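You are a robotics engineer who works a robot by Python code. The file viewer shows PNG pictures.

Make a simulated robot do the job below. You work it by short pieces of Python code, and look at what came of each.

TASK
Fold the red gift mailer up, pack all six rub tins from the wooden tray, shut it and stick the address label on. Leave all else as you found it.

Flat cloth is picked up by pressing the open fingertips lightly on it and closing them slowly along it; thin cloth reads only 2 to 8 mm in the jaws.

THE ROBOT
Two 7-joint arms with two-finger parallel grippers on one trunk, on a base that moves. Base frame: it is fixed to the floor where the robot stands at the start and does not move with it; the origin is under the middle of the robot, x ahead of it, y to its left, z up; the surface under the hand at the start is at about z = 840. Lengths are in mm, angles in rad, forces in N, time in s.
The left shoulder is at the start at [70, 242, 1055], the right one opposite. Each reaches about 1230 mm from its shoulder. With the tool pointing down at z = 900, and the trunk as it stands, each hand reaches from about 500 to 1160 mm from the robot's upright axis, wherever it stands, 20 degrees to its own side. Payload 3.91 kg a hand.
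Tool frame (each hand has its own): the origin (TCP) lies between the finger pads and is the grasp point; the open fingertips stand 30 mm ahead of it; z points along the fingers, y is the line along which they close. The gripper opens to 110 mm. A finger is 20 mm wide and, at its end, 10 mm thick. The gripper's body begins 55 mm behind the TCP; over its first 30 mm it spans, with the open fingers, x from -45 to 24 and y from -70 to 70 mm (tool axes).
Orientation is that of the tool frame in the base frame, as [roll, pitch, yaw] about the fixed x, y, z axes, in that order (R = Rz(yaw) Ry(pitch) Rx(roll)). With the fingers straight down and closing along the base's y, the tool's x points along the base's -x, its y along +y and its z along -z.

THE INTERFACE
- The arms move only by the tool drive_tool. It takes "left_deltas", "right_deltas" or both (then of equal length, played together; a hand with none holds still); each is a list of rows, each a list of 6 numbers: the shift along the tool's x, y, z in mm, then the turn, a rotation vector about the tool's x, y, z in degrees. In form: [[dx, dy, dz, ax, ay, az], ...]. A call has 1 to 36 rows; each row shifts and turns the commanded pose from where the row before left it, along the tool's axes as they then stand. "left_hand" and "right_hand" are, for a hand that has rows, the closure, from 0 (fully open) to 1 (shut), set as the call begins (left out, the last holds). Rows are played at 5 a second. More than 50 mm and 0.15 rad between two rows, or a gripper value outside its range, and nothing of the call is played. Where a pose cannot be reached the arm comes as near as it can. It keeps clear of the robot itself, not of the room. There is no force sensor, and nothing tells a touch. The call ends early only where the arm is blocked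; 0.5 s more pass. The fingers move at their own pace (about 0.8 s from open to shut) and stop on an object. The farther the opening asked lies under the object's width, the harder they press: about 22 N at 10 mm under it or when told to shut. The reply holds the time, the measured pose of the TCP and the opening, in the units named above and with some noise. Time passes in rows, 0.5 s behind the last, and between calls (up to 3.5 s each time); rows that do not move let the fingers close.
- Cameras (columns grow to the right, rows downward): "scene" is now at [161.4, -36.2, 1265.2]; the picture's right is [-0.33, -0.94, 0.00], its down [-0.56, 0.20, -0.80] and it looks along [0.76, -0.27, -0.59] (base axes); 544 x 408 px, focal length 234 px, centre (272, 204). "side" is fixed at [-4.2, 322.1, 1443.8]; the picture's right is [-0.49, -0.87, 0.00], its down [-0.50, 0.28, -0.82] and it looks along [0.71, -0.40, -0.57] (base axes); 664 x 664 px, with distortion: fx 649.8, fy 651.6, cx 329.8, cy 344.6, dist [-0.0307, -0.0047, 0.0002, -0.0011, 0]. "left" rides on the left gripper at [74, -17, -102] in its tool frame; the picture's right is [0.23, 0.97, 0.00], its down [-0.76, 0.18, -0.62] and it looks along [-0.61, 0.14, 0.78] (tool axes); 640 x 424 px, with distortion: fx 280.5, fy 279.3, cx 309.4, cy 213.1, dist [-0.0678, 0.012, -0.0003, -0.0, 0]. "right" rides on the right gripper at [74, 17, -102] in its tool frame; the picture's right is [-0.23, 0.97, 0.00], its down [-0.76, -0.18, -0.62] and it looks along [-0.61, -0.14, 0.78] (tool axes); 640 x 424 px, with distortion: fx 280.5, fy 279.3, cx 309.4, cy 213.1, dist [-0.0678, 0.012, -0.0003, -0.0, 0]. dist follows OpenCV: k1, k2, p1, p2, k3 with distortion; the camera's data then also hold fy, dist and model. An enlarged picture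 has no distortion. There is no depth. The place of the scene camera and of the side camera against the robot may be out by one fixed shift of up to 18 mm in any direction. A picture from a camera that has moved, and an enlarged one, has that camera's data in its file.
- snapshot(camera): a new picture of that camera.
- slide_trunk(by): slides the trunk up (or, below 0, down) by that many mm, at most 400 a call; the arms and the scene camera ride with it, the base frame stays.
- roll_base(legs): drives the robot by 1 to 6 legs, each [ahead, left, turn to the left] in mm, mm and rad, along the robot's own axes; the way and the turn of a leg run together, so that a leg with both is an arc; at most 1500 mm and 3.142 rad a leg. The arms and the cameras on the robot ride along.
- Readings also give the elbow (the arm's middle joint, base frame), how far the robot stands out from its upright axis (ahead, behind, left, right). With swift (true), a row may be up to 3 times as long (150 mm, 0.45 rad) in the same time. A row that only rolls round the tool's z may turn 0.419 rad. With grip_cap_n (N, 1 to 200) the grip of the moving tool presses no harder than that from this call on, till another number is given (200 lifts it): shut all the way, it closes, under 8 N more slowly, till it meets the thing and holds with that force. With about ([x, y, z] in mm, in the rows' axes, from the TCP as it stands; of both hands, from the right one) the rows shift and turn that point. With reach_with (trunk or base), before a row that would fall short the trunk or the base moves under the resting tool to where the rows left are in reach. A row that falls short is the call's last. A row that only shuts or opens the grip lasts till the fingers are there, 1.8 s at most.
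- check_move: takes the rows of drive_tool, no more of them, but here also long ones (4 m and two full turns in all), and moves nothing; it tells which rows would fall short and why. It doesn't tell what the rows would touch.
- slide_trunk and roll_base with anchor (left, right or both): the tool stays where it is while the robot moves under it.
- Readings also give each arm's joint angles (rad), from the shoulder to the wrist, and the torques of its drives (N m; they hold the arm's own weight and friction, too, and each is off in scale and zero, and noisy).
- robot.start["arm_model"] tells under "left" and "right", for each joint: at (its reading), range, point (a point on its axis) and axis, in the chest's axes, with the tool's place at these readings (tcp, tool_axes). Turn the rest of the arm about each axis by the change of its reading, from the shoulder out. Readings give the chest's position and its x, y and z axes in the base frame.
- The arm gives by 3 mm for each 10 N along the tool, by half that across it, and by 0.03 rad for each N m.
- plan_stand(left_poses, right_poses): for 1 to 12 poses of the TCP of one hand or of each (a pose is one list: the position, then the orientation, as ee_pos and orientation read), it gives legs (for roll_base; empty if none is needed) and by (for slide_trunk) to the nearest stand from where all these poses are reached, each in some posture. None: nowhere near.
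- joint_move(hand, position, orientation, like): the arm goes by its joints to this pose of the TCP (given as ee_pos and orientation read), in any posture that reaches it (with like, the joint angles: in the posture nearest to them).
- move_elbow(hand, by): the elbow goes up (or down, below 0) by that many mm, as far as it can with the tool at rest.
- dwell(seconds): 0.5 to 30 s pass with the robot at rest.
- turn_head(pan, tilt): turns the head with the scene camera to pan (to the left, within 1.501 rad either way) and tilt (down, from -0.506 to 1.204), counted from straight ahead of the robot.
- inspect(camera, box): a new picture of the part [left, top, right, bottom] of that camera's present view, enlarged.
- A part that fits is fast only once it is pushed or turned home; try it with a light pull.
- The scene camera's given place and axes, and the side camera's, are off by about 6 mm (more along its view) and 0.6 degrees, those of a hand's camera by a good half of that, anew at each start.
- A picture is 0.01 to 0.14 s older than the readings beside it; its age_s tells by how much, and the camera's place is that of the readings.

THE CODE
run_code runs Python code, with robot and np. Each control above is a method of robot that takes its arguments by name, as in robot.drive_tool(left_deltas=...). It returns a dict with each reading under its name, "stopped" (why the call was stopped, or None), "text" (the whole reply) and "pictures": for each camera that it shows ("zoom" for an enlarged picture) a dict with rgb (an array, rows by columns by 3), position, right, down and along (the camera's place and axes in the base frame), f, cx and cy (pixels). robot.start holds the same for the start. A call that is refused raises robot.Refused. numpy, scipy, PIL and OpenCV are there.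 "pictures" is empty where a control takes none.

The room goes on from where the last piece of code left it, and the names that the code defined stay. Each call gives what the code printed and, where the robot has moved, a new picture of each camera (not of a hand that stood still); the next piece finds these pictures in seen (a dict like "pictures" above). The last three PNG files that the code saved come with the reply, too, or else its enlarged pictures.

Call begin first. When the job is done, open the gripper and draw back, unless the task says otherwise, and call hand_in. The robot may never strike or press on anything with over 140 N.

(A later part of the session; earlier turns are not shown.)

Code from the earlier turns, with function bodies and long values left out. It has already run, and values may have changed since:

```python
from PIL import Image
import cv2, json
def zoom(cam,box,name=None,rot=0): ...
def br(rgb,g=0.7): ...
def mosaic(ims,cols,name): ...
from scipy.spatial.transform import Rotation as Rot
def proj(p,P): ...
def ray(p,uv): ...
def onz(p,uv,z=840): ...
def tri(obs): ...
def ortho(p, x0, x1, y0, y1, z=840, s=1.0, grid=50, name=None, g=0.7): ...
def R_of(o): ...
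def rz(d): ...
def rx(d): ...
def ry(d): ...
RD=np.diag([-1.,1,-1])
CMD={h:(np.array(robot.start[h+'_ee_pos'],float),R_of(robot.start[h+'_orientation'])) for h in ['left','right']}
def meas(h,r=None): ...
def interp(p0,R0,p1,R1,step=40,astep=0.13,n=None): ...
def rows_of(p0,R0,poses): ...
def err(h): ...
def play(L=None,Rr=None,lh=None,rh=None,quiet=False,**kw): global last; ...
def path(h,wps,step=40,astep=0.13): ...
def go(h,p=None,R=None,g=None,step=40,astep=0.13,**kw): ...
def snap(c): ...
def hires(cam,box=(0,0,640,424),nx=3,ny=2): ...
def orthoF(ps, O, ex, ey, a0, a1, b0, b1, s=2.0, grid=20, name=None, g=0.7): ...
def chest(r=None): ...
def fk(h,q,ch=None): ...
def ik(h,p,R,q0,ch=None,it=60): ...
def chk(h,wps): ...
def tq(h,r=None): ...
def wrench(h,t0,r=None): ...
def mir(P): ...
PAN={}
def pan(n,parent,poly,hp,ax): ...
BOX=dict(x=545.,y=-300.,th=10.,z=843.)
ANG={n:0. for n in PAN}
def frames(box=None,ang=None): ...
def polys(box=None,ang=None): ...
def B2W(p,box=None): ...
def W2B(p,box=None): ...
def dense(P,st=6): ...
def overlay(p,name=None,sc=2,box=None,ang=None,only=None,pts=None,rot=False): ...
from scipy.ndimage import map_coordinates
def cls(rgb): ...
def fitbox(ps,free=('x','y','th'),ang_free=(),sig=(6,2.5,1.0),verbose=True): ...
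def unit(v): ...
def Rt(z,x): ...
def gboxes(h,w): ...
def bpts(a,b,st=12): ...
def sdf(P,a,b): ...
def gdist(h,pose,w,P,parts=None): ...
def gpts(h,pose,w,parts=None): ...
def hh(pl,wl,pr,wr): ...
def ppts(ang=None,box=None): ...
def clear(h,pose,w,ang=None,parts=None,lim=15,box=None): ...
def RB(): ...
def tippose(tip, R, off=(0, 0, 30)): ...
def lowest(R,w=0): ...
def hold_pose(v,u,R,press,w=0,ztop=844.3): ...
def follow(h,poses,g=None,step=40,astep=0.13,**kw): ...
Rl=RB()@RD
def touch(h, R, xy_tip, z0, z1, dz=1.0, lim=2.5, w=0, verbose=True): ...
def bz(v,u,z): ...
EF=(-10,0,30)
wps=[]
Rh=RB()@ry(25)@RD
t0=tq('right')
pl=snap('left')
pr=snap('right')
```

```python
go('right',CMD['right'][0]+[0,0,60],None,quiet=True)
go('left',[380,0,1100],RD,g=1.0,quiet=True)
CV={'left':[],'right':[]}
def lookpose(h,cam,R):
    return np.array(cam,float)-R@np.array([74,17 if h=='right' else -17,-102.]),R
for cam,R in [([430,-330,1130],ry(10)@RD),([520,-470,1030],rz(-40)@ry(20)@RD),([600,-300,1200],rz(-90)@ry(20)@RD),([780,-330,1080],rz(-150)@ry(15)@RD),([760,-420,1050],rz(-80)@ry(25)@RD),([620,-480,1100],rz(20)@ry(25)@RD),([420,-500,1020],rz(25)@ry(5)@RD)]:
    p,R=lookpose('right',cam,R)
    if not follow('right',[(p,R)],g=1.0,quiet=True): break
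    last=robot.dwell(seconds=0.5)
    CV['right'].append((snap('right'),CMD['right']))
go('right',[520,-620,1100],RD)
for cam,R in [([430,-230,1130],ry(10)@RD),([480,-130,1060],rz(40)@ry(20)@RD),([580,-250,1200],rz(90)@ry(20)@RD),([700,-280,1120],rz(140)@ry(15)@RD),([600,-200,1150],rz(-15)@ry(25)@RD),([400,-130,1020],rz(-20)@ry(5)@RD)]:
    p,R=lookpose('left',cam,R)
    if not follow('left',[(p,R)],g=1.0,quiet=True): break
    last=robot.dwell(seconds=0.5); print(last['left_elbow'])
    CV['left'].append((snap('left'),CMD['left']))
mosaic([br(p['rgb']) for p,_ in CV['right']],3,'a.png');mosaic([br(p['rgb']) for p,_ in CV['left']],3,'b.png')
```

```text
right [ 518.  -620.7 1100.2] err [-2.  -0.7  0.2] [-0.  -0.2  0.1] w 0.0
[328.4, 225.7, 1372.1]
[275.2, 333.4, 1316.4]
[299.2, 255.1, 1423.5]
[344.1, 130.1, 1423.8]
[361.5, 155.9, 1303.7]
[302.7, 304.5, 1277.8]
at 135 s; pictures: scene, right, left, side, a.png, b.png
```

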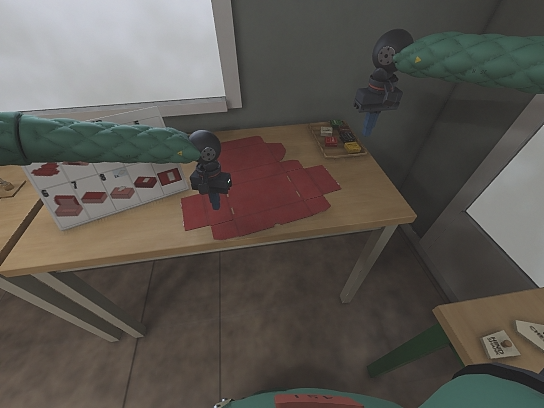

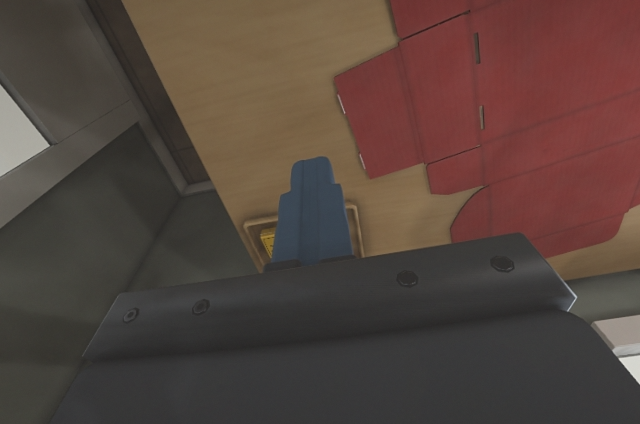

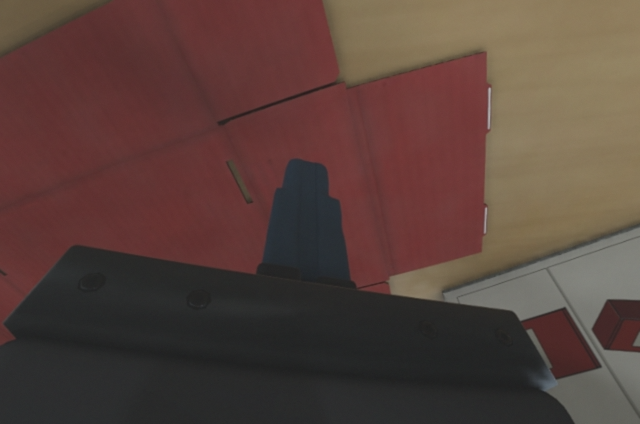

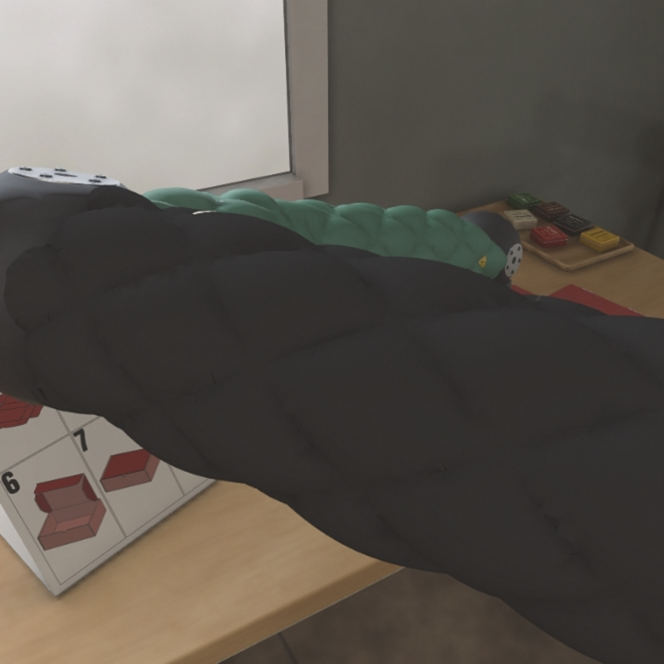

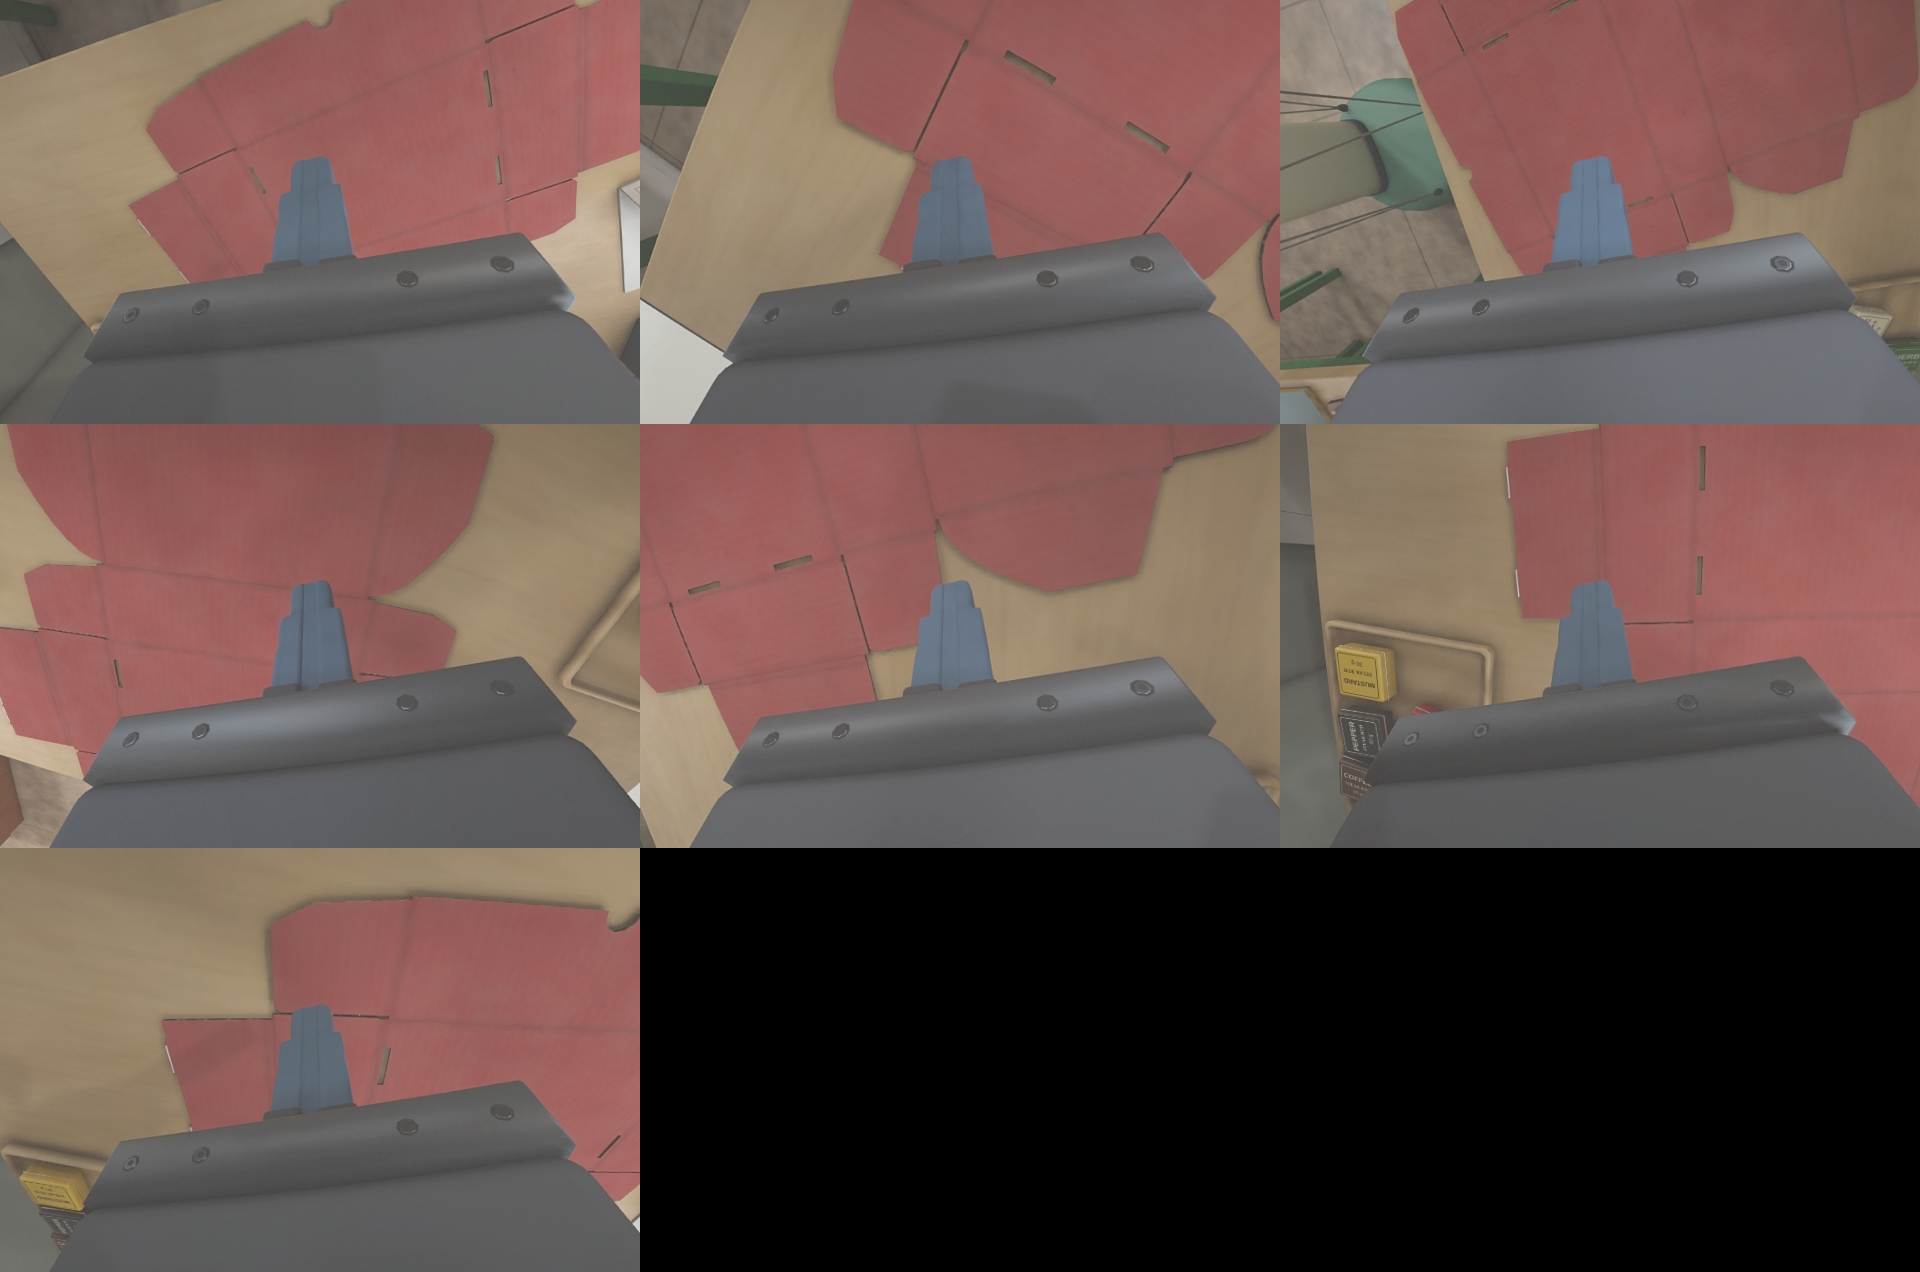

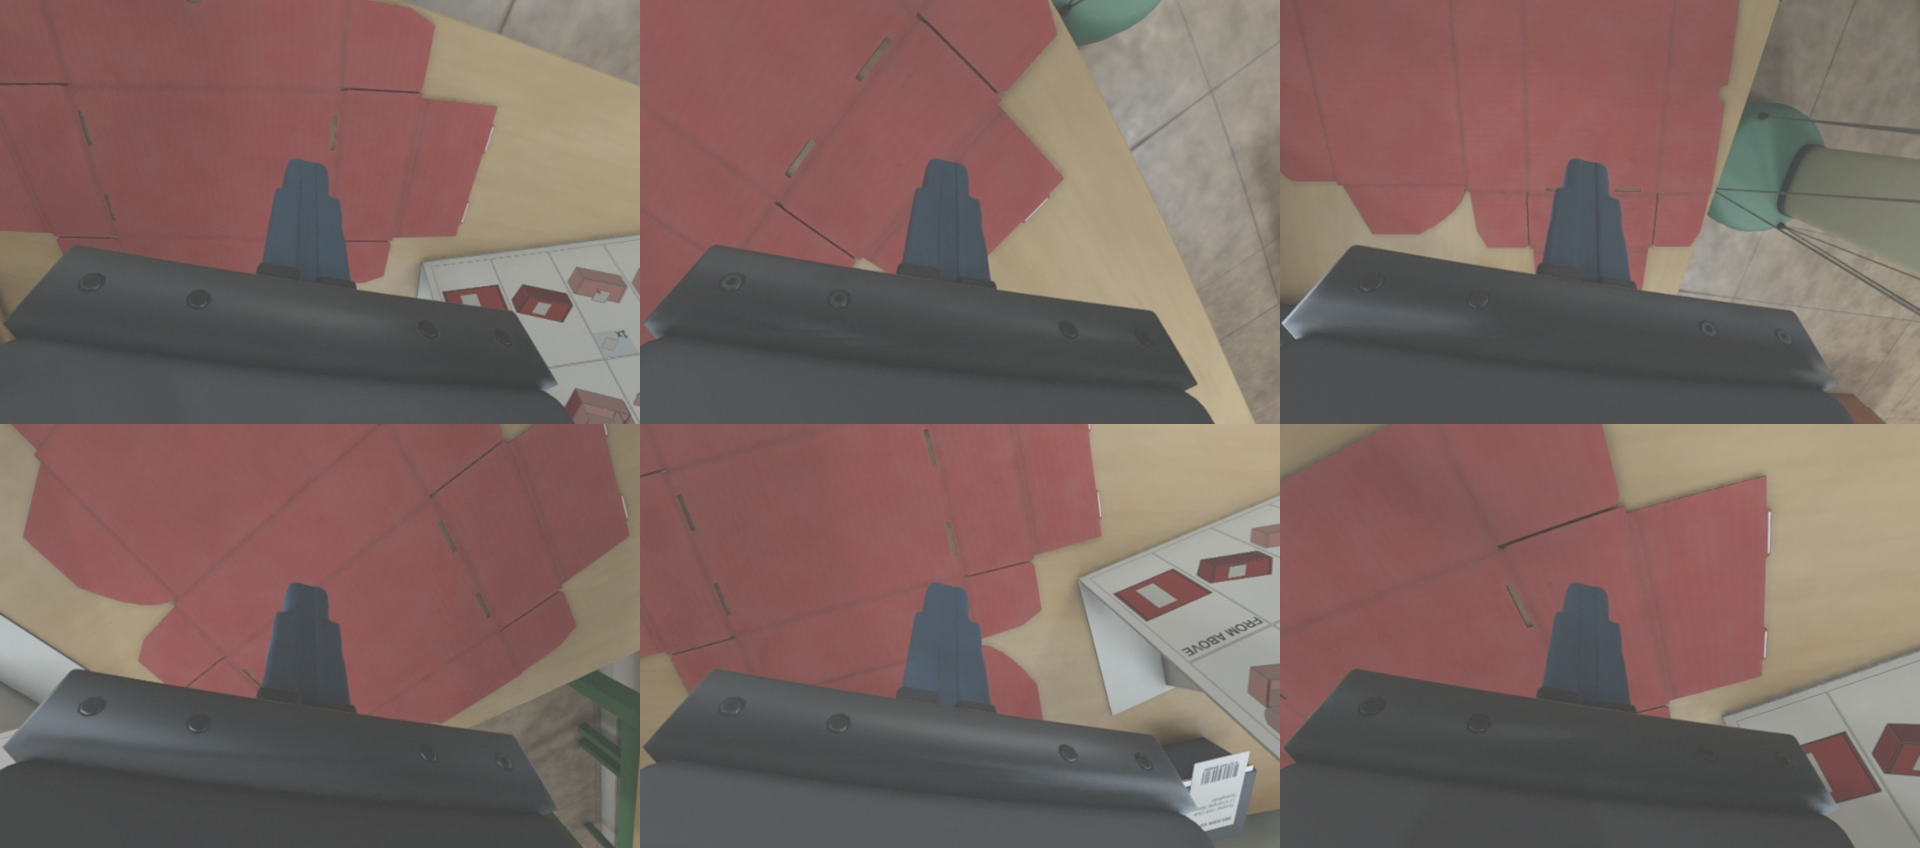

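```python
from scipy.optimize import least_squares
CAL={'left':np.zeros(6),'right':np.zeros(6),'scene':np.zeros(6),'side':np.zeros(6)}
def camfix(p,c):
    q=dict(p); A=np.stack([p['right'],p['down'],p['along']],1)
    q['position']=np.array(p['position'])+A@c[:3]; A=A@Rot.from_rotvec(np.radians(c[3:])).as_matrix()
    q['right'],q['down'],q['along']=A.T; return q
def redness(rgb):
    f=rgb.astype(np.float32)+1; return (f[...,0]-2*f[...,1]+f[...,2])/f.sum(-1)
# outline samples: panel, point, outward normal
OUT=[]
allp={n:P['poly'][:,:2].astype(np.float32) for n,P in PAN.items()}
for n,P in PAN.items():
    c=allp[n]
    for a,b in zip(c,np.roll(c,-1,0)):
        L=np.linalg.norm(b-a)
        if L<16: continue
        nr=np.array([(b-a)[1],-(b-a)[0]])/L
        m=(a+b)/2+nr
        if cv2.pointPolygonTest(c,(float(m[0]),float(m[1])),False)>0: nr=-nr
        for s in np.arange(4,L-3,7):
            q=a+(b-a)*s/L
            if any(cv2.pointPolygonTest(cc,(float((q+nr*d)[0]),float((q+nr*d)[1])),False)>=0 for k,cc in allp.items() for d in (3,7)): continue
            OUT.append((n,np.r_[q,0],np.r_[nr,0],np.r_[(b-a)/L,0]))
print(len(OUT))
def edges(p,box=None,ang=None,W=9):
    T=frames(box,ang); r=redness(p['rgb']); red,tab=cls(p['rgb']); H,Wd=r.shape; obs=[]
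    for n,q,nr,tg in OUT:
        R,t=T[n]; X=R@q+t
        if (X-p['position'])@p['along']<30: continue
        uv=proj(p,X); d=proj(p,X+R@tg)-uv; N=unit([d[1],-d[0]])
        if (proj(p,X+R@nr)-uv)@N<0: N=-N
        s=np.arange(-W,W+.1,0.5); pts=uv+s[:,None]*N-0.5
        if pts.min()<1 or pts[:,0].max()>Wd-2 or pts[:,1].max()>H-2: continue
        i0=np.round(pts[0]).astype(int); i1=np.round(pts[-1]).astype(int)
        if not(red[i0[1],i0[0]] and tab[i1[1],i1[0]]): continue
        v=map_coordinates(r,[pts[:,1],pts[:,0]],order=1); a=v[:3].mean(); b=v[-3:].mean()
        f=np.clip((v-b)/(a-b),0,1); k=np.argmax(f<0.5)
        if k==0: continue
        s0=s[k-1]+0.5*(f[k-1]-0.5)/(f[k-1]-f[k])
        obs.append((n,q,uv+s0*N,N))
    return obs
def slots(p,box=None):
    PP=polys(box); r=redness(p['rgb']); red,tab=cls(p['rgb']); obs=[]
    for i in range(4):
        P=PP['slot%d'%i]; uv=proj(p,P)
        if uv.min()<12 or uv[:,0].max()>r.shape[1]-12 or uv[:,1].max()>r.shape[0]-12: continue
        m=np.zeros(r.shape,np.uint8); cv2.fillPoly(m,[np.round(uv).astype(np.int32)],1)
        m1=cv2.dilate(m,np.ones((15,15),np.uint8)); ring=cv2.dilate(m1,np.ones((3,3),np.uint8))-m1
        if red[ring>0].mean()<0.985: continue
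        a=np.median(r[ring>0]); w=(r<a*0.55)&(m1>0)
        if w.sum()<10: continue
        yy,xx=np.nonzero(w); c=np.array([xx.mean(),yy.mean()])+0.5
        q=W2B(P.mean(0),box); q[2]=-0.3
        for N in (np.array([1.,0]),np.array([0,1.])): obs.append(('base',q,c,N))
    return obs
BOX.update(x=550,y=-294,th=10.3); ANG['F']=2
views=[(h,p) for h in CV for p,_ in CV[h]]
nv=len(views)
x0=np.r_[np.zeros(12),BOX['x'],BOX['y'],BOX['th'],843,2,1,1,0,np.zeros(6*nv)]
def unp(x):
    return {'left':x[:6],'right':x[6:12]},dict(x=x[12],y=x[13],th=x[14],z=x[15]),{'F':x[16]},x[17:19],x[19],x[20:].reshape(-1,6)
for it in range(3):
    c,b,a,sc,eo,dv=unp(x0)
    OB=[]
    for (h,p),d in zip(views,dv):
        q=camfix(p,c[h]+d); e=edges(q,b,a,W=11 if it==0 else 7); s_=slots(q,b)
        OB.append((np.array([o[0] for o in e+s_]),np.array([o[1] for o in e+s_]),np.array([o[2] for o in e+s_]),np.array([o[3] for o in e+s_]),np.r_[np.ones(len(e)),np.zeros(len(s_))]))
    def res(x):
        c,b,a,sc,eo,dv=unp(x); T=frames(b,a); out=[]
        for (h,p),d,(ns,Q,UV,N,ise) in zip(views,dv,OB):
            q=camfix(p,c[h]+d); X=np.zeros_like(Q); Qs=Q*[sc[0],sc[1],1]
            for n in set(ns): X[ns==n]=Qs[ns==n]@T[n][0].T+T[n][1]
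            out.append((((proj(q,X)-UV)*N).sum(1)+eo*ise)*np.where(ise>0,1/1.5,2.0))
        out+=[x[:3]/3,x[6:9]/3,x[3:6]/.4,x[9:12]/.4,dv[:,:3].ravel()/0.7,dv[:,3:].ravel()/0.1,[(x[15]-843)/3]]
        return np.concatenate(out)
    r=least_squares(res,x0,loss='soft_l1',x_scale='jac',max_nfev=15); x0=r.x
    c,b,a,sc,eo,dv=unp(x0)
    print({k:np.round(v,2) for k,v in c.items()},{k:round(float(v),2) for k,v in b.items()},a,sc,eo,np.abs(r.fun).mean(),dv.std(0).round(2))
print([(len(o[0]),int((o[4]==0).sum())) for o in OB])
```

```text
279
{'left': array([ 2.64, -2.64,  2.9 ,  0.27,  0.15, -0.31]), 'right': array([-3.28, -0.18, -4.27,  0.26,  0.16, -0.22])} {'x': 547.37, 'y': -295.19, 'th': 10.86, 'z': 843.01} {'F': np.float64(1.2919202965994354)} [1.01016898 1.0110674 ] -0.41484568455604115 0.24658989864793573 [0.16 0.22 0.52 0.02 0.02 0.04]
{'left': array([ 2.56, -2.54,  2.85,  0.29,  0.15, -0.3 ]), 'right': array([-3.35, -0.1 , -4.31,  0.27,  0.17, -0.21])} {'x': 547.43, 'y': -295.23, 'th': 10.86, 'z': 843.07} {'F': np.float64(1.3118037356705097)} [1.0097588  1.01096389] -0.36991892670916493 0.21399513390392935 [0.17 0.22 0.52 0.02 0.02 0.04]
{'left': array([ 2.56, -2.53,  2.85,  0.29,  0.16, -0.3 ]), 'right': array([-3.35, -0.1 , -4.31,  0.27,  0.17, -0.21])} {'x': 547.43, 'y': -295.23, 'th': 10.86, 'z': 843.08} {'F': np.float64(1.3096006802309308)} [1.0097672  1.01095717] -0.36935919436524195 0.21378681988686796 [0.17 0.22 0.52 0.02 0.02 0.04]
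[(68, 6), (33, 4), (82, 0), (97, 4), (63, 6), (52, 2), (78, 6), (50, 4), (94, 2), (92, 2), (71, 4), (34, 4), (62, 2)]
at 135 s; pictures: none, as the robot has not moved
```

```python
CAL['left']=c['left'].copy(); CAL['right']=c['right'].copy()
K_=np.array([sc[0],sc[1],1])
for P in PAN.values(): P['poly']=P['poly']*K_; P['hp']=P['hp']*K_; P['pts']=P['pts']*K_
OUT=[(n,q*K_,nr,tg) for n,q,nr,tg in OUT]
BOX.update({k:float(v) for k,v in b.items()}); ANG['F']=1.3
def polys(box=None,ang=None):
    T=frames(box,ang); out={n:PAN[n]['poly']@T[n][0].T+T[n][1] for n in PAN}
    for i,(sx,sy) in enumerate([(1,1),(1,-1),(-1,1),(-1,-1)]):
        out['slot%d'%i]=(np.array([(sx*27,sy*121,0),(sx*61,sy*121,0),(sx*61,sy*125.5,0),(sx*27,sy*125.5,0)])*K_)@T['base'][0].T+T['base'][1]
    return out
def snap(cn): return camfix(robot.snapshot(camera=cn)['pictures'][cn],CAL[cn])
def zoom(cam,box,name=None,rot=0):
    p=camfix(robot.inspect(camera=cam,box=[int(b) for b in box])['pictures']['zoom'],CAL[cam])
    if name:
        im=Image.fromarray(br(p['rgb']))
        (im.rotate(rot) if rot else im).save(name)
    return p
def fit2(ps,free=('x','y','th'),af=(),W=9,its=3):
    v=np.array([BOX[k] for k in free]+[ANG[k] for k in af],float)
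    def un(v):
        b=dict(BOX); b.update(zip(free,v[:len(free)])); return b,dict(zip(af,v[len(free):]))
    for it in range(its):
        b,a=un(v); OB=[]
        for p in ps:
            e=edges(p,b,a,W); s_=slots(p,b); OB.append((e+s_,np.r_[np.full(len(e),1/1.5),np.full(len(s_),2.)]))
        v0=v.copy()
        def res(v):
            b,a=un(v); T=frames(b,a); out=[(v-v0)*0.02]
            for p,(ob,w) in zip(ps,OB):
                if not ob: continue
                X=np.array([T[n][0]@q+T[n][1] for n,q,_,_ in ob])
                out.append(((proj(p,X)-np.array([o[2] for o in ob]))*np.array([o[3] for o in ob])).sum(1)*w)
            return np.concatenate(out)
        r=least_squares(res,v,loss='soft_l1'); v=r.x
    b,a=un(v); BOX.update({k:float(x) for k,x in b.items()}); ANG.update({k:float(x) for k,x in a.items()})
    print({k:round(x,1) for k,x in BOX.items()},{k:round(float(x),1) for k,x in a.items()},'n',[len(o[0]) for o in OB],'res',round(np.abs(r.fun).mean(),2))
VC=84.8; HF=76.2; UC=130.9
Rl=RB()@RD; Rh=RB()@ry(25)@RD
follow('left',[([330,-200,1000],Rl),tippose(bz(-185,35,880),Rl,EF)])
follow('right',[hold_pose(45,10,Rh,-120,110),hold_pose(45,10,Rh,-30,110)],g=0.0)
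follow('right',[hold_pose(45,10,Rh,-3,110)])
t0=tq('right')
follow('right',[hold_pose(45,10,Rh,9,110)],step=4); print(wrench('right',t0))
pl=snap('left'); pr=snap('right')
fit2([pl,pr],af=('F',))
follow('left',[tippose(bz(-167,35,845),Rl,EF),tippose(bz(-167,35,839.5),Rl,EF)],step=10)
t0=tq('left')
wps=[tippose(bz(v,35,839.5),Rl,EF) for v in (-163,-160,-158)]
for a in (3,7,12,18,24,30):
    r=73-a*0.05; wps.append(tippose(bz(-VC-r*np.cos(np.radians(a)),35,839.5+r*np.sin(np.radians(a))),Rl,EF))
follow('left',wps); print(wrench('left',t0))
```

```text
left [ 349.  -297.6  910.8] err [-0.3 -0.   0.8] [ 0.2  0.1 -0.3] w 0.1
right [ 602.2 -273.8  905.1] err [ 0.   0.7 -0.6] [-0.1 -0.3  0.2] w 110.0
right [ 602.1 -274.7  878.2] err [-0.1 -0.2 -0.5] [-0.1 -0.3  0.2] w 110.0
right [ 603.7 -275.6  874.4] err [ 1.5 -1.1  7.7] [-0.  -0.1  0.1] w 109.9
[-5.1  0.9 21.3]
{'x': 547.1, 'y': -295.4, 'th': 10.8, 'z': 843.1} {'F': 2.3} n [56, 19] res 0.29
left [ 364.7 -293.   870.3] err [-2.   1.2  0.8] [ 0.  -0.1 -0.3] w 0.1
left [ 385.5 -290.4  905.4] err [-1.1 -0.   0.1] [ 0.  -0.1 -0.3] w 0.1
[-0.9  0.7  0.4]
at 147 s; pictures: scene, right, left, side
```

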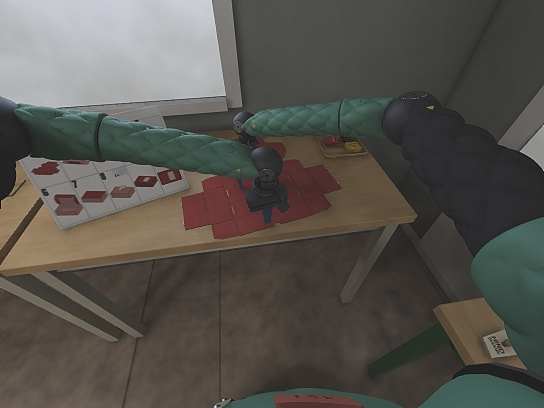

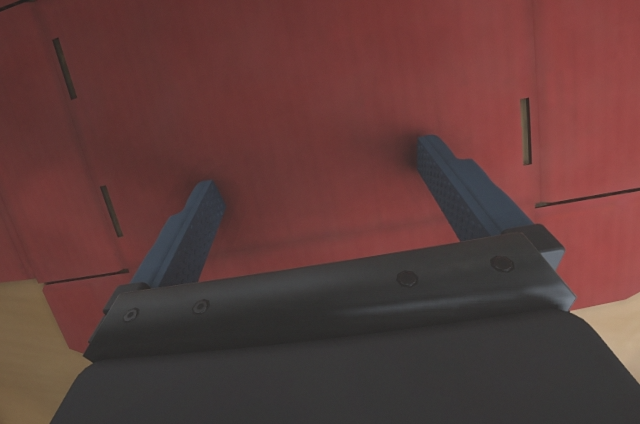

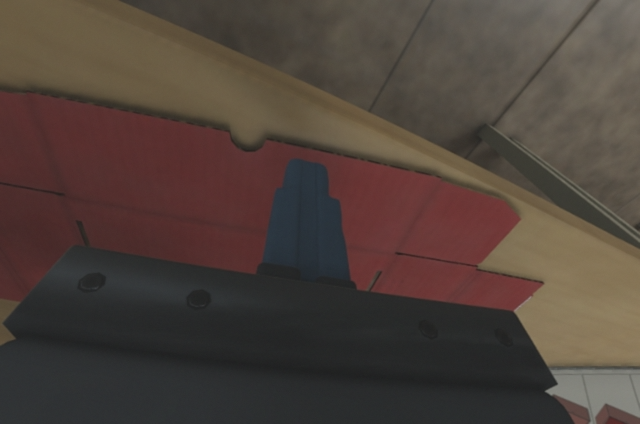

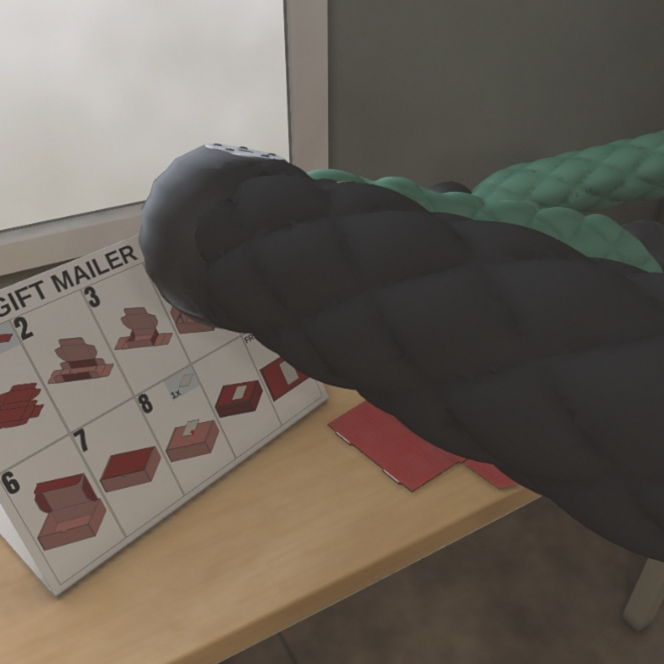

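```python
follow('left',[tippose(bz(-169,35,860),Rl,EF),tippose(bz(-167,35,840.5),Rl,EF)],step=10)
t0=tq('left'); ims=[]
for v,z in [(-163,840.5),(-160,840.5),(-158,840.5),(-156.5,840.5),(-156.3,843.5),(-156,847),(-155.5,851),(-155,856)]:
    follow('left',[tippose(bz(v,35,z),Rl,EF)],quiet=True)
    p=snap('left'); 
    tip=W2B(meas('left')[0]+meas('left')[1]@EF)
    print(v,z,'tip',np.round(tip,1),'F',wrench('left',t0),end=' ')
    fit2([p],free=(),af=('F',))
    ims.append(br(zoom('left',[200,110,420,256])['rgb'])[::-1,::-1])
mosaic(ims,3,'a.png')
```

```text
left [ 365.5 -293.3  871.9] err [-1.2  0.9  1.4] [ 0.  -0.  -0.2] w 0.1
-163 840.5 tip [-163.6   35.4   -2.1] F [ 0.4 -0.2 -1.9] {'x': 547.1, 'y': -295.4, 'th': 10.8, 'z': 843.1} {'F': 3.1} n [46] res 0.51
-160 840.5 tip [-161.    36.4   -2. ] F [ 0.2 -0.6 -1.9] {'x': 547.1, 'y': -295.4, 'th': 10.8, 'z': 843.1} {'F': 3.6} n [47] res 0.59
-158 840.5 tip [-159.2   37.2   -1.8] F [-2.2 -1.  -1.6] {'x': 547.1, 'y': -295.4, 'th': 10.8, 'z': 843.1} {'F': 4.3} n [47] res 0.84
-156.5 840.5 tip [-158.9   36.9   -2. ] F [-4.5 -0.9 -1.4] {'x': 547.1, 'y': -295.4, 'th': 10.8, 'z': 843.1} {'F': 2.7} n [46] res 0.79
-156.3 843.5 tip [-158.4   36.5    0.8] F [-4.9 -1.7 -2.9] {'x': 547.1, 'y': -295.4, 'th': 10.8, 'z': 843.1} {'F': 6.4} n [41] res 1.2
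-156 847 tip [-156.7   36.7    4.1] F [-0.  -0.8 -1.6] {'x': 547.1, 'y': -295.4, 'th': 10.8, 'z': 843.1} {'F': 3.6} n [49] res 0.88
-155.5 851 tip [-156.3   36.    10.2] F [-0.4 -0.8 -0.8] {'x': 547.1, 'y': -295.4, 'th': 10.8, 'z': 843.1} {'F': 5.6} n [55] res 0.98
-155 856 tip [-156.    36.5   13.7] F [ 0.3 -1.  -1.7] {'x': 547.1, 'y': -295.4, 'th': 10.8, 'z': 843.1} {'F': 5.5} n [55] res 0.93
at 153 s; pictures: scene, left, side, a.png
```

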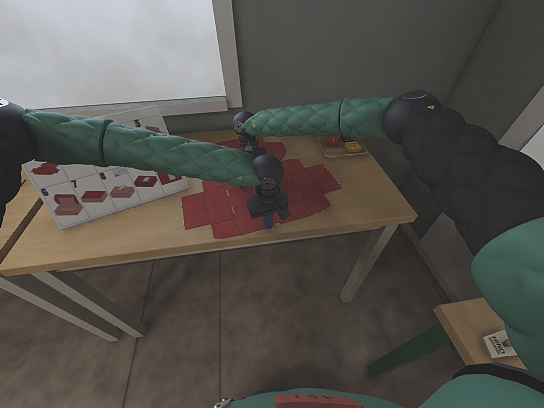

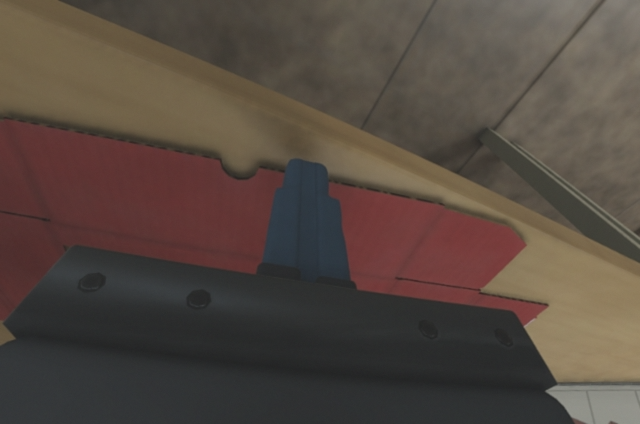

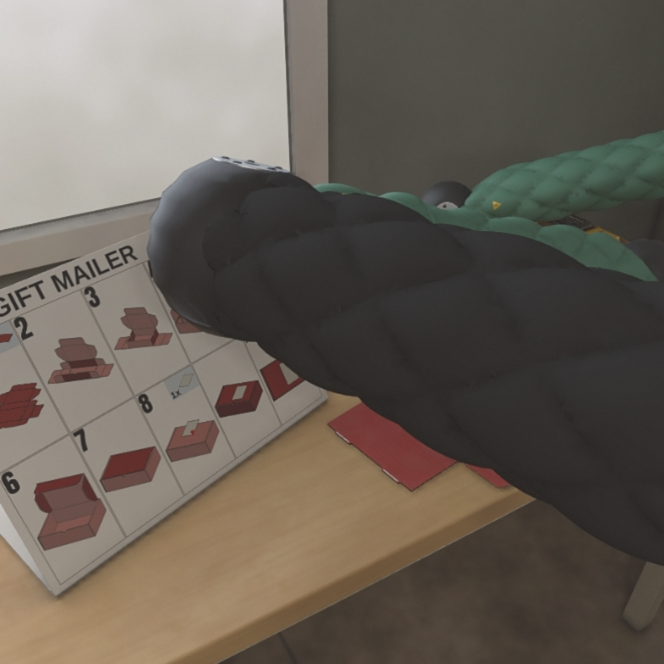

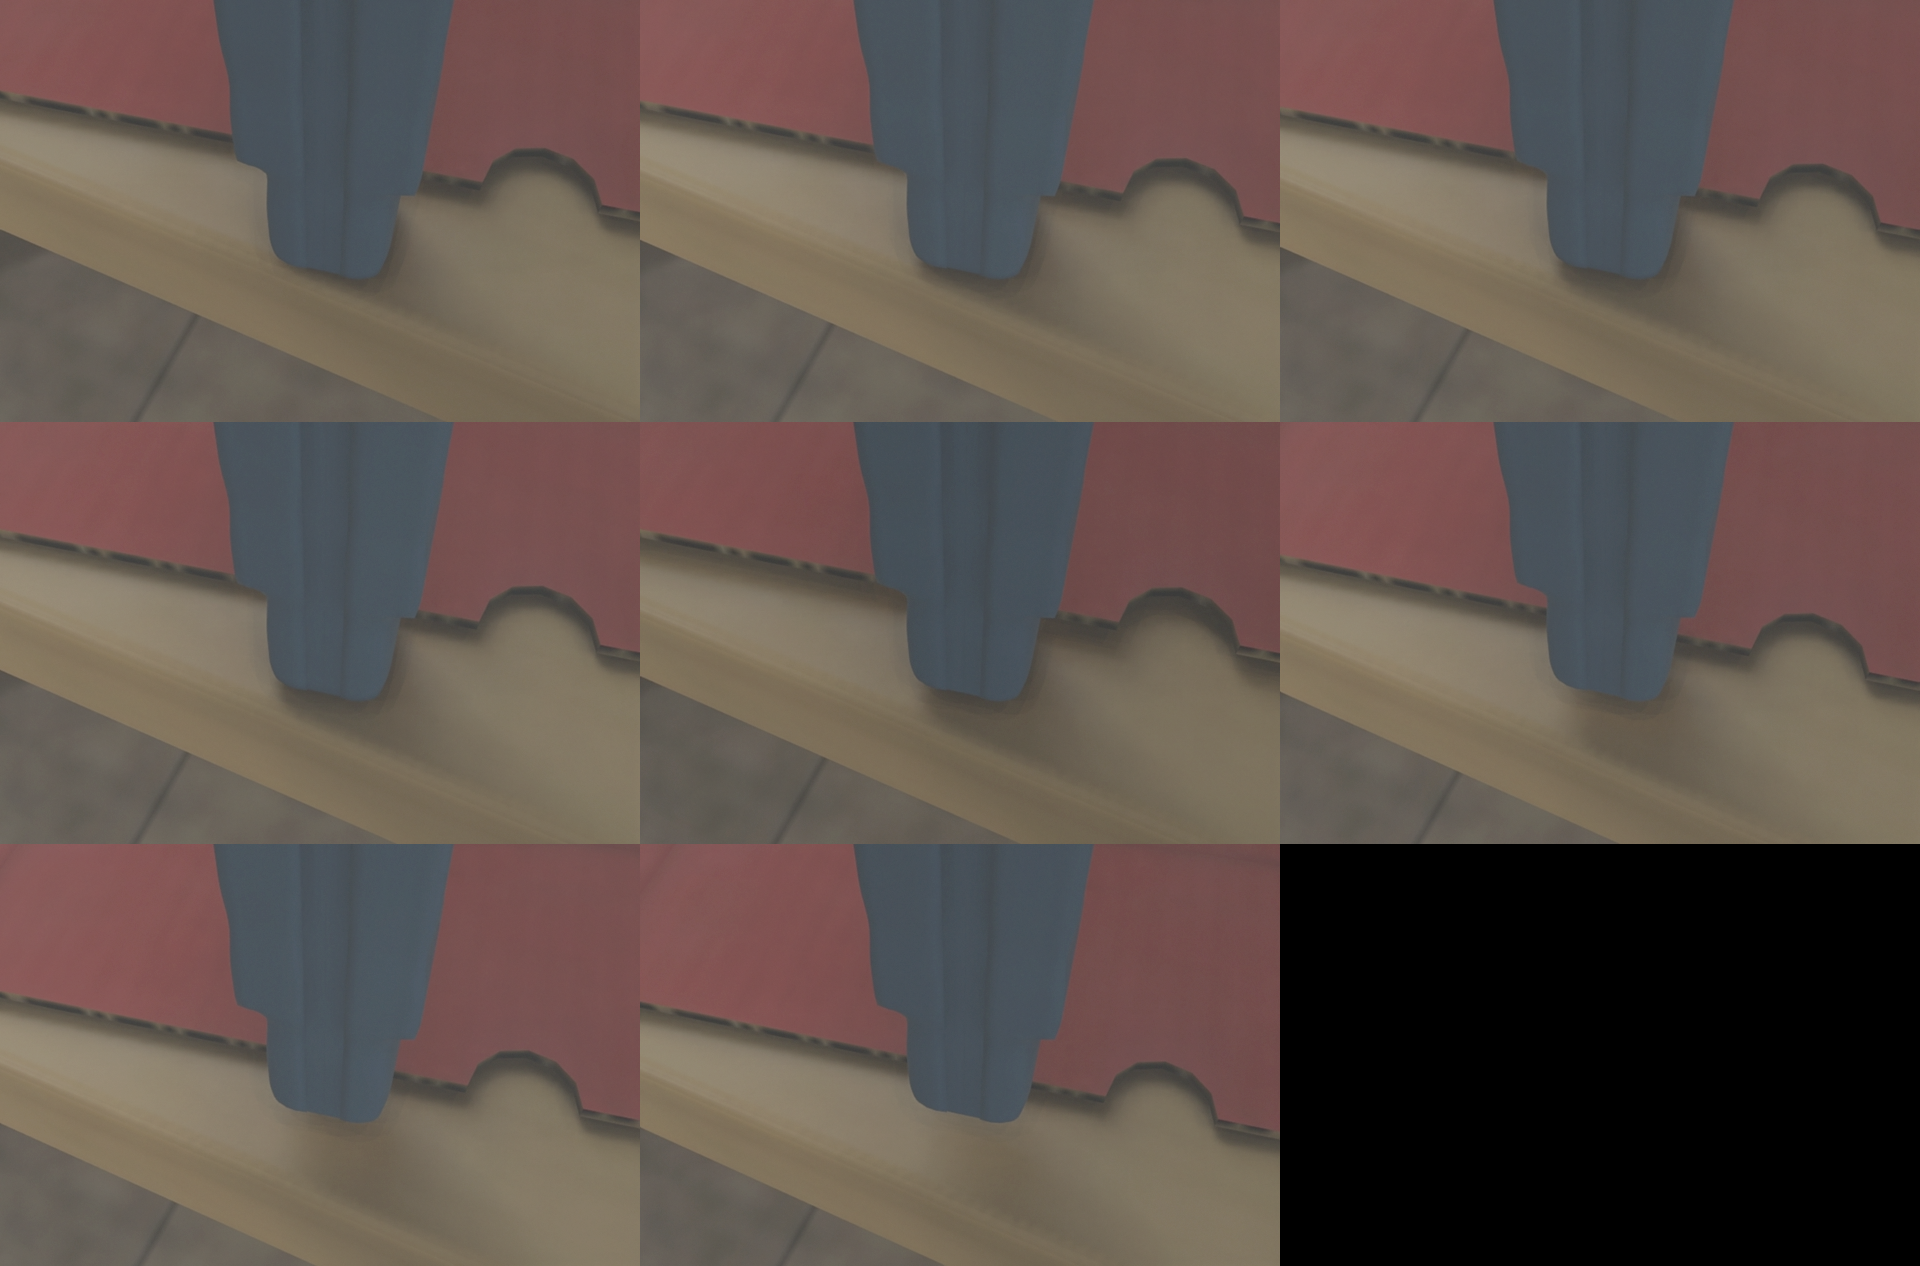

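```python
w=40
Rl=RB()@ry(-5)@rz(90)@RD
EP=(0,w/2,30)
for a,lean in [(0,5),(30,5),(45,15),(90,35),(130,45)]:
    R=RB()@ry(-lean)@rz(90)@RD
    lp=tippose(bz(-VC-70*np.cos(np.radians(a)),35,841+70*np.sin(np.radians(a))),R,EP); print(a,hh(lp,w,CMD['right'],110))
follow('left',[tippose(bz(-172,35,885),RB()@RD,EF)])
follow('left',[tippose(bz(-167,35,870),Rl,EP)],g=1-w/110)
follow('left',[tippose(bz(-166,35,841),Rl,EP)],step=8)
t0=tq('left'); ims=[]
for v,z in [(-162,841),(-159,841),(-156,841),(-155.5,845),(-155,850),(-154,856)]:
    follow('left',[tippose(bz(v,35,z),Rl,EP)],quiet=True)
    p=snap('left'); 
    tip=W2B(meas('left')[0]+meas('left')[1]@EP)
    print(v,z,'tip',np.round(tip,1),'F',wrench('left',t0),last['left_width'])
    ims.append(br(zoom('left',[230,90,450,236])['rgb'])[::-1,::-1])
mosaic(ims,3,'a.png')
```

```text
0 (71.2, 'body2')
30 (58.8, 'body')
45 (63.9, 'body')
90 (56.6, 'g-')
130 (37.4, 'g-')
left [ 360.7 -293.3  914.9] err [-1.   1.8 -0.1] [-0.2 -0.2 -0.3] w 0.1
left [ 391.  -288.5  902.3] err [-2.5  0.5  0.7] [ 0.2 -0.  -0.2] w 40.0
left [ 392.3 -288.6  874. ] err [-2.2  0.3  1.4] [ 0.2  0.  -0.2] w 40.0
-162 841 tip [-163.1   36.6   -0.4] F [-0.1 -0.4  0. ] 40.0
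-159 841 tip [-160.5   36.3   -1.1] F [0.3 0.  0.5] 40.0
-156 841 tip [-157.4   35.2   -1.3] F [-3.4 -1.7  0.5] 41.1
-155.5 845 tip [-156.9   36.4    2.9] F [-0.2 -0.6  0.2] 40.0
-155 850 tip [-156.1   35.8    8.2] F [ 0.1 -0.6  1.1] 40.0
-154 856 tip [-155.6   35.8   13.3] F [-0.  -0.4 -0.5] 40.0
at 161 s; pictures: scene, left, side, a.png
```

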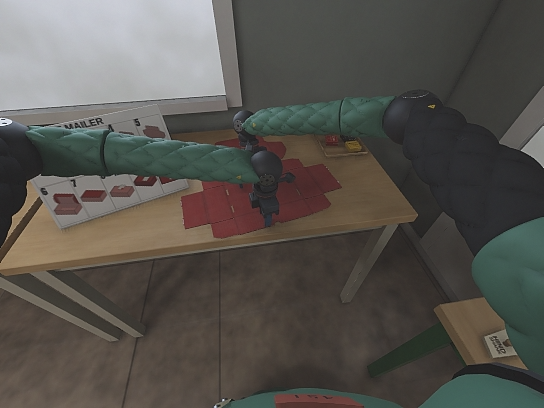

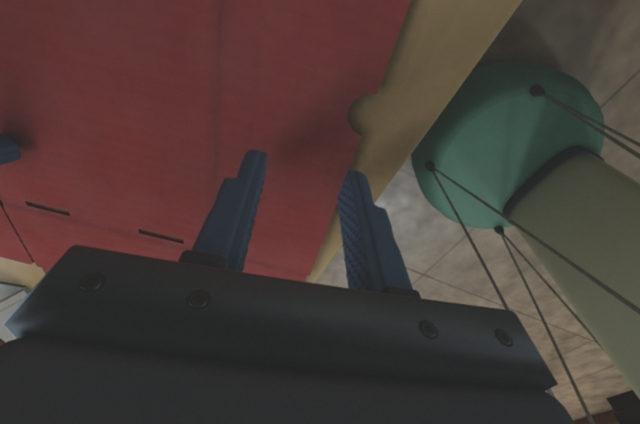

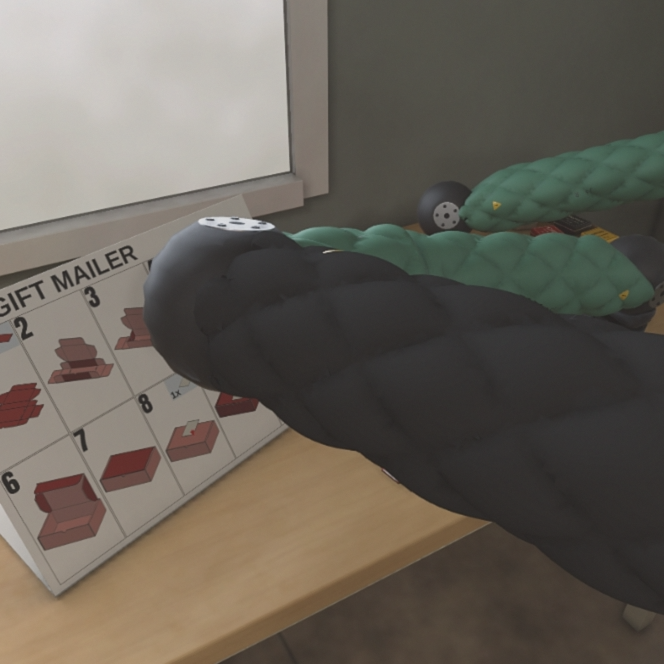

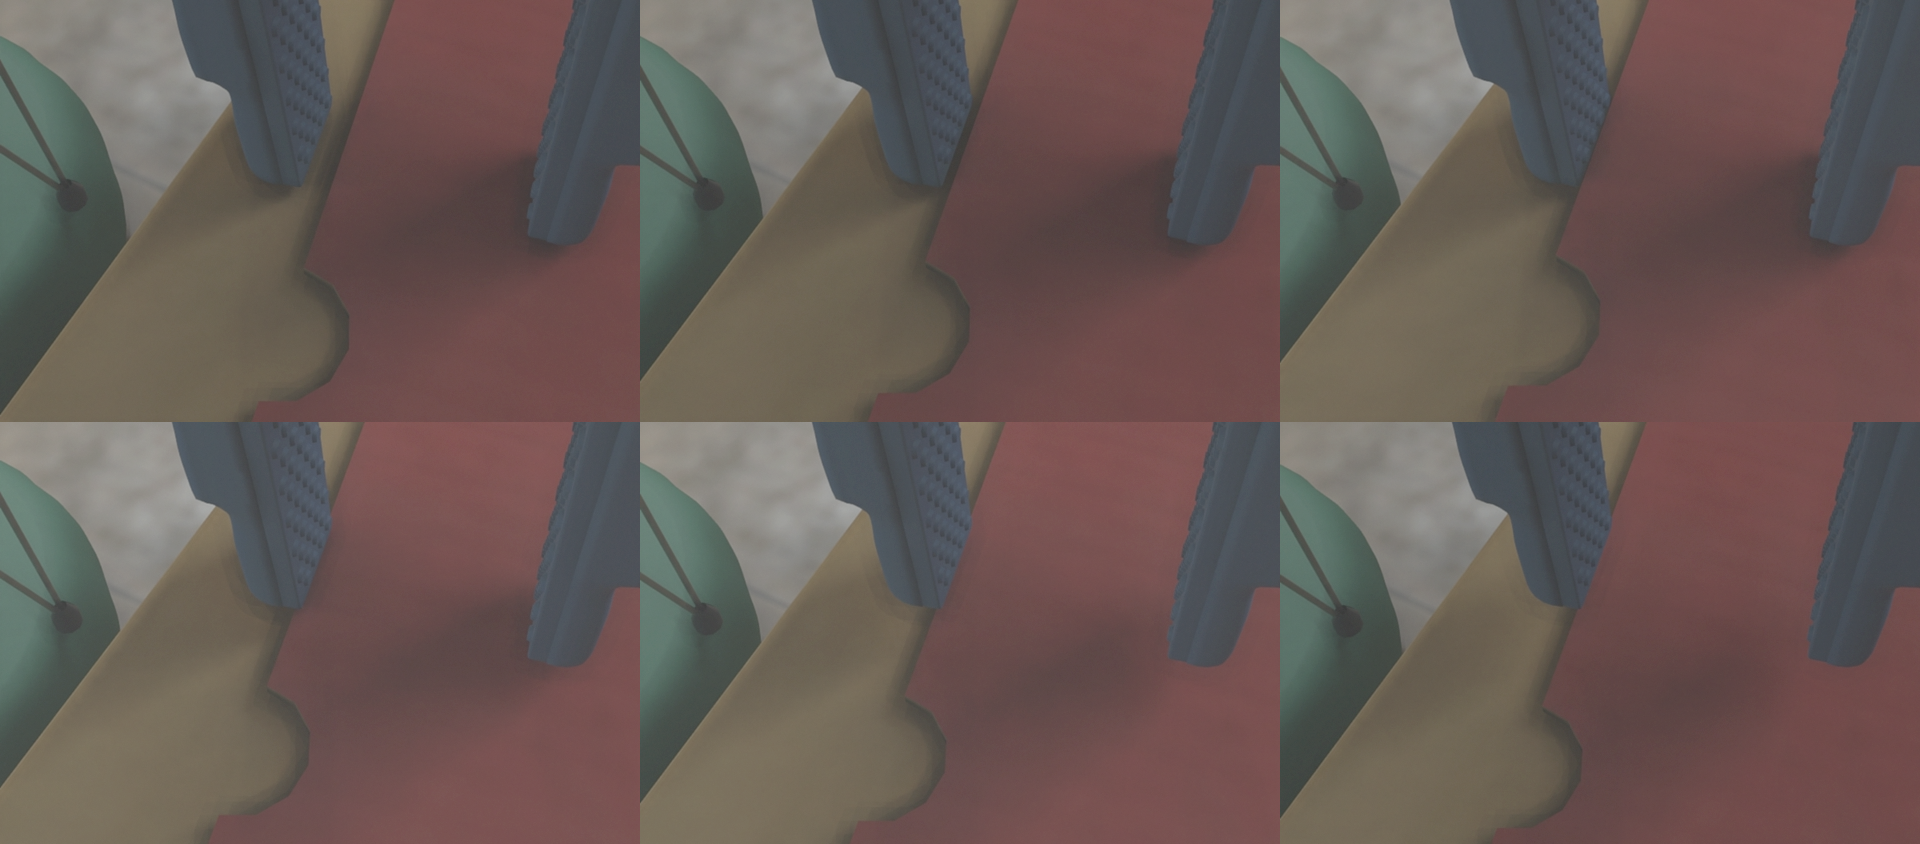

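```python
BOARD=np.array([(a*np.array([761,20,1117.])+(1-a)*np.array([623,419,1114.]))*b_+(1-b_)*(a*np.array([623,-21,841.])+(1-a)*np.array([488,372,841.])) for a in np.linspace(0,1,20) for b_ in np.linspace(0,1,14)])
def armboard():
    e=np.array(last['left_elbow']); p,R=meas('left'); wr=p-R[:,2]*190
    pts=[e+(wr-e)*k for k in np.linspace(0,1,15)]
    return round(min(np.linalg.norm(BOARD-q,axis=1).min() for q in pts)-60), e
print(armboard())
Rl=RB()@ry(-1)@rz(90)@RD
w=70; EP=(0,w/2,30)
Rl=RB()@ry(-2.5)@rz(90)@RD
follow('left',[tippose(bz(-167,35,860),Rl,EP)],g=1-w/110)
follow('left',[tippose(bz(-164,35,838),Rl,EP)],step=8)
t0=tq('left'); ims=[]
for v,z in [(-159,838),(-155,838),(-153,838.5),(-153,842),(-153,846),(-152,851)]:
    follow('left',[tippose(bz(v,35,z),Rl,EP)],quiet=True)
    tip=W2B(meas('left')[0]+meas('left')[1]@EP)
    print(v,z,'tip',np.round(tip,1),'F',wrench('left',t0),last['left_width'])
    ims.append(br(zoom('left',[300,130,450,230])['rgb'])[::-1,::-1])
mosaic(ims,3,'a.png')
```

```text
(278, array([ 348.1,  194.8, 1206.1]))
left [ 407.2 -285.4  892.4] err [-2.3  0.6  0.9] [ 0.1 -0.1 -0.1] w 70.2
left [ 410.5 -284.9  873.2] err [-2.   0.5  3.7] [ 0.1  0.1 -0.2] w 70.2
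-159 838 tip [-161.1   36.    -3.3] F [ 0.3 -1.8 -2.6] 70.5
-155 838 tip [-157.3   36.5   -2. ] F [-1.6 -2.3 -3.1] 71.5
-153 838.5 tip [-157.    36.5   -2.1] F [-7.6 -1.6 -3.1] 71.1
-153 842 tip [-157.2   35.2   -1.5] F [-4.8 -2.5 -7.6] 72.0
-153 846 tip [-157.1   35.6    2.4] F [-4.5 -2.6 -7.6] 71.8
-152 851 tip [-156.2   36.4    7.4] F [-4.3 -2.3 -8.6] 71.9
at 166 s; pictures: scene, left, side, a.png
```

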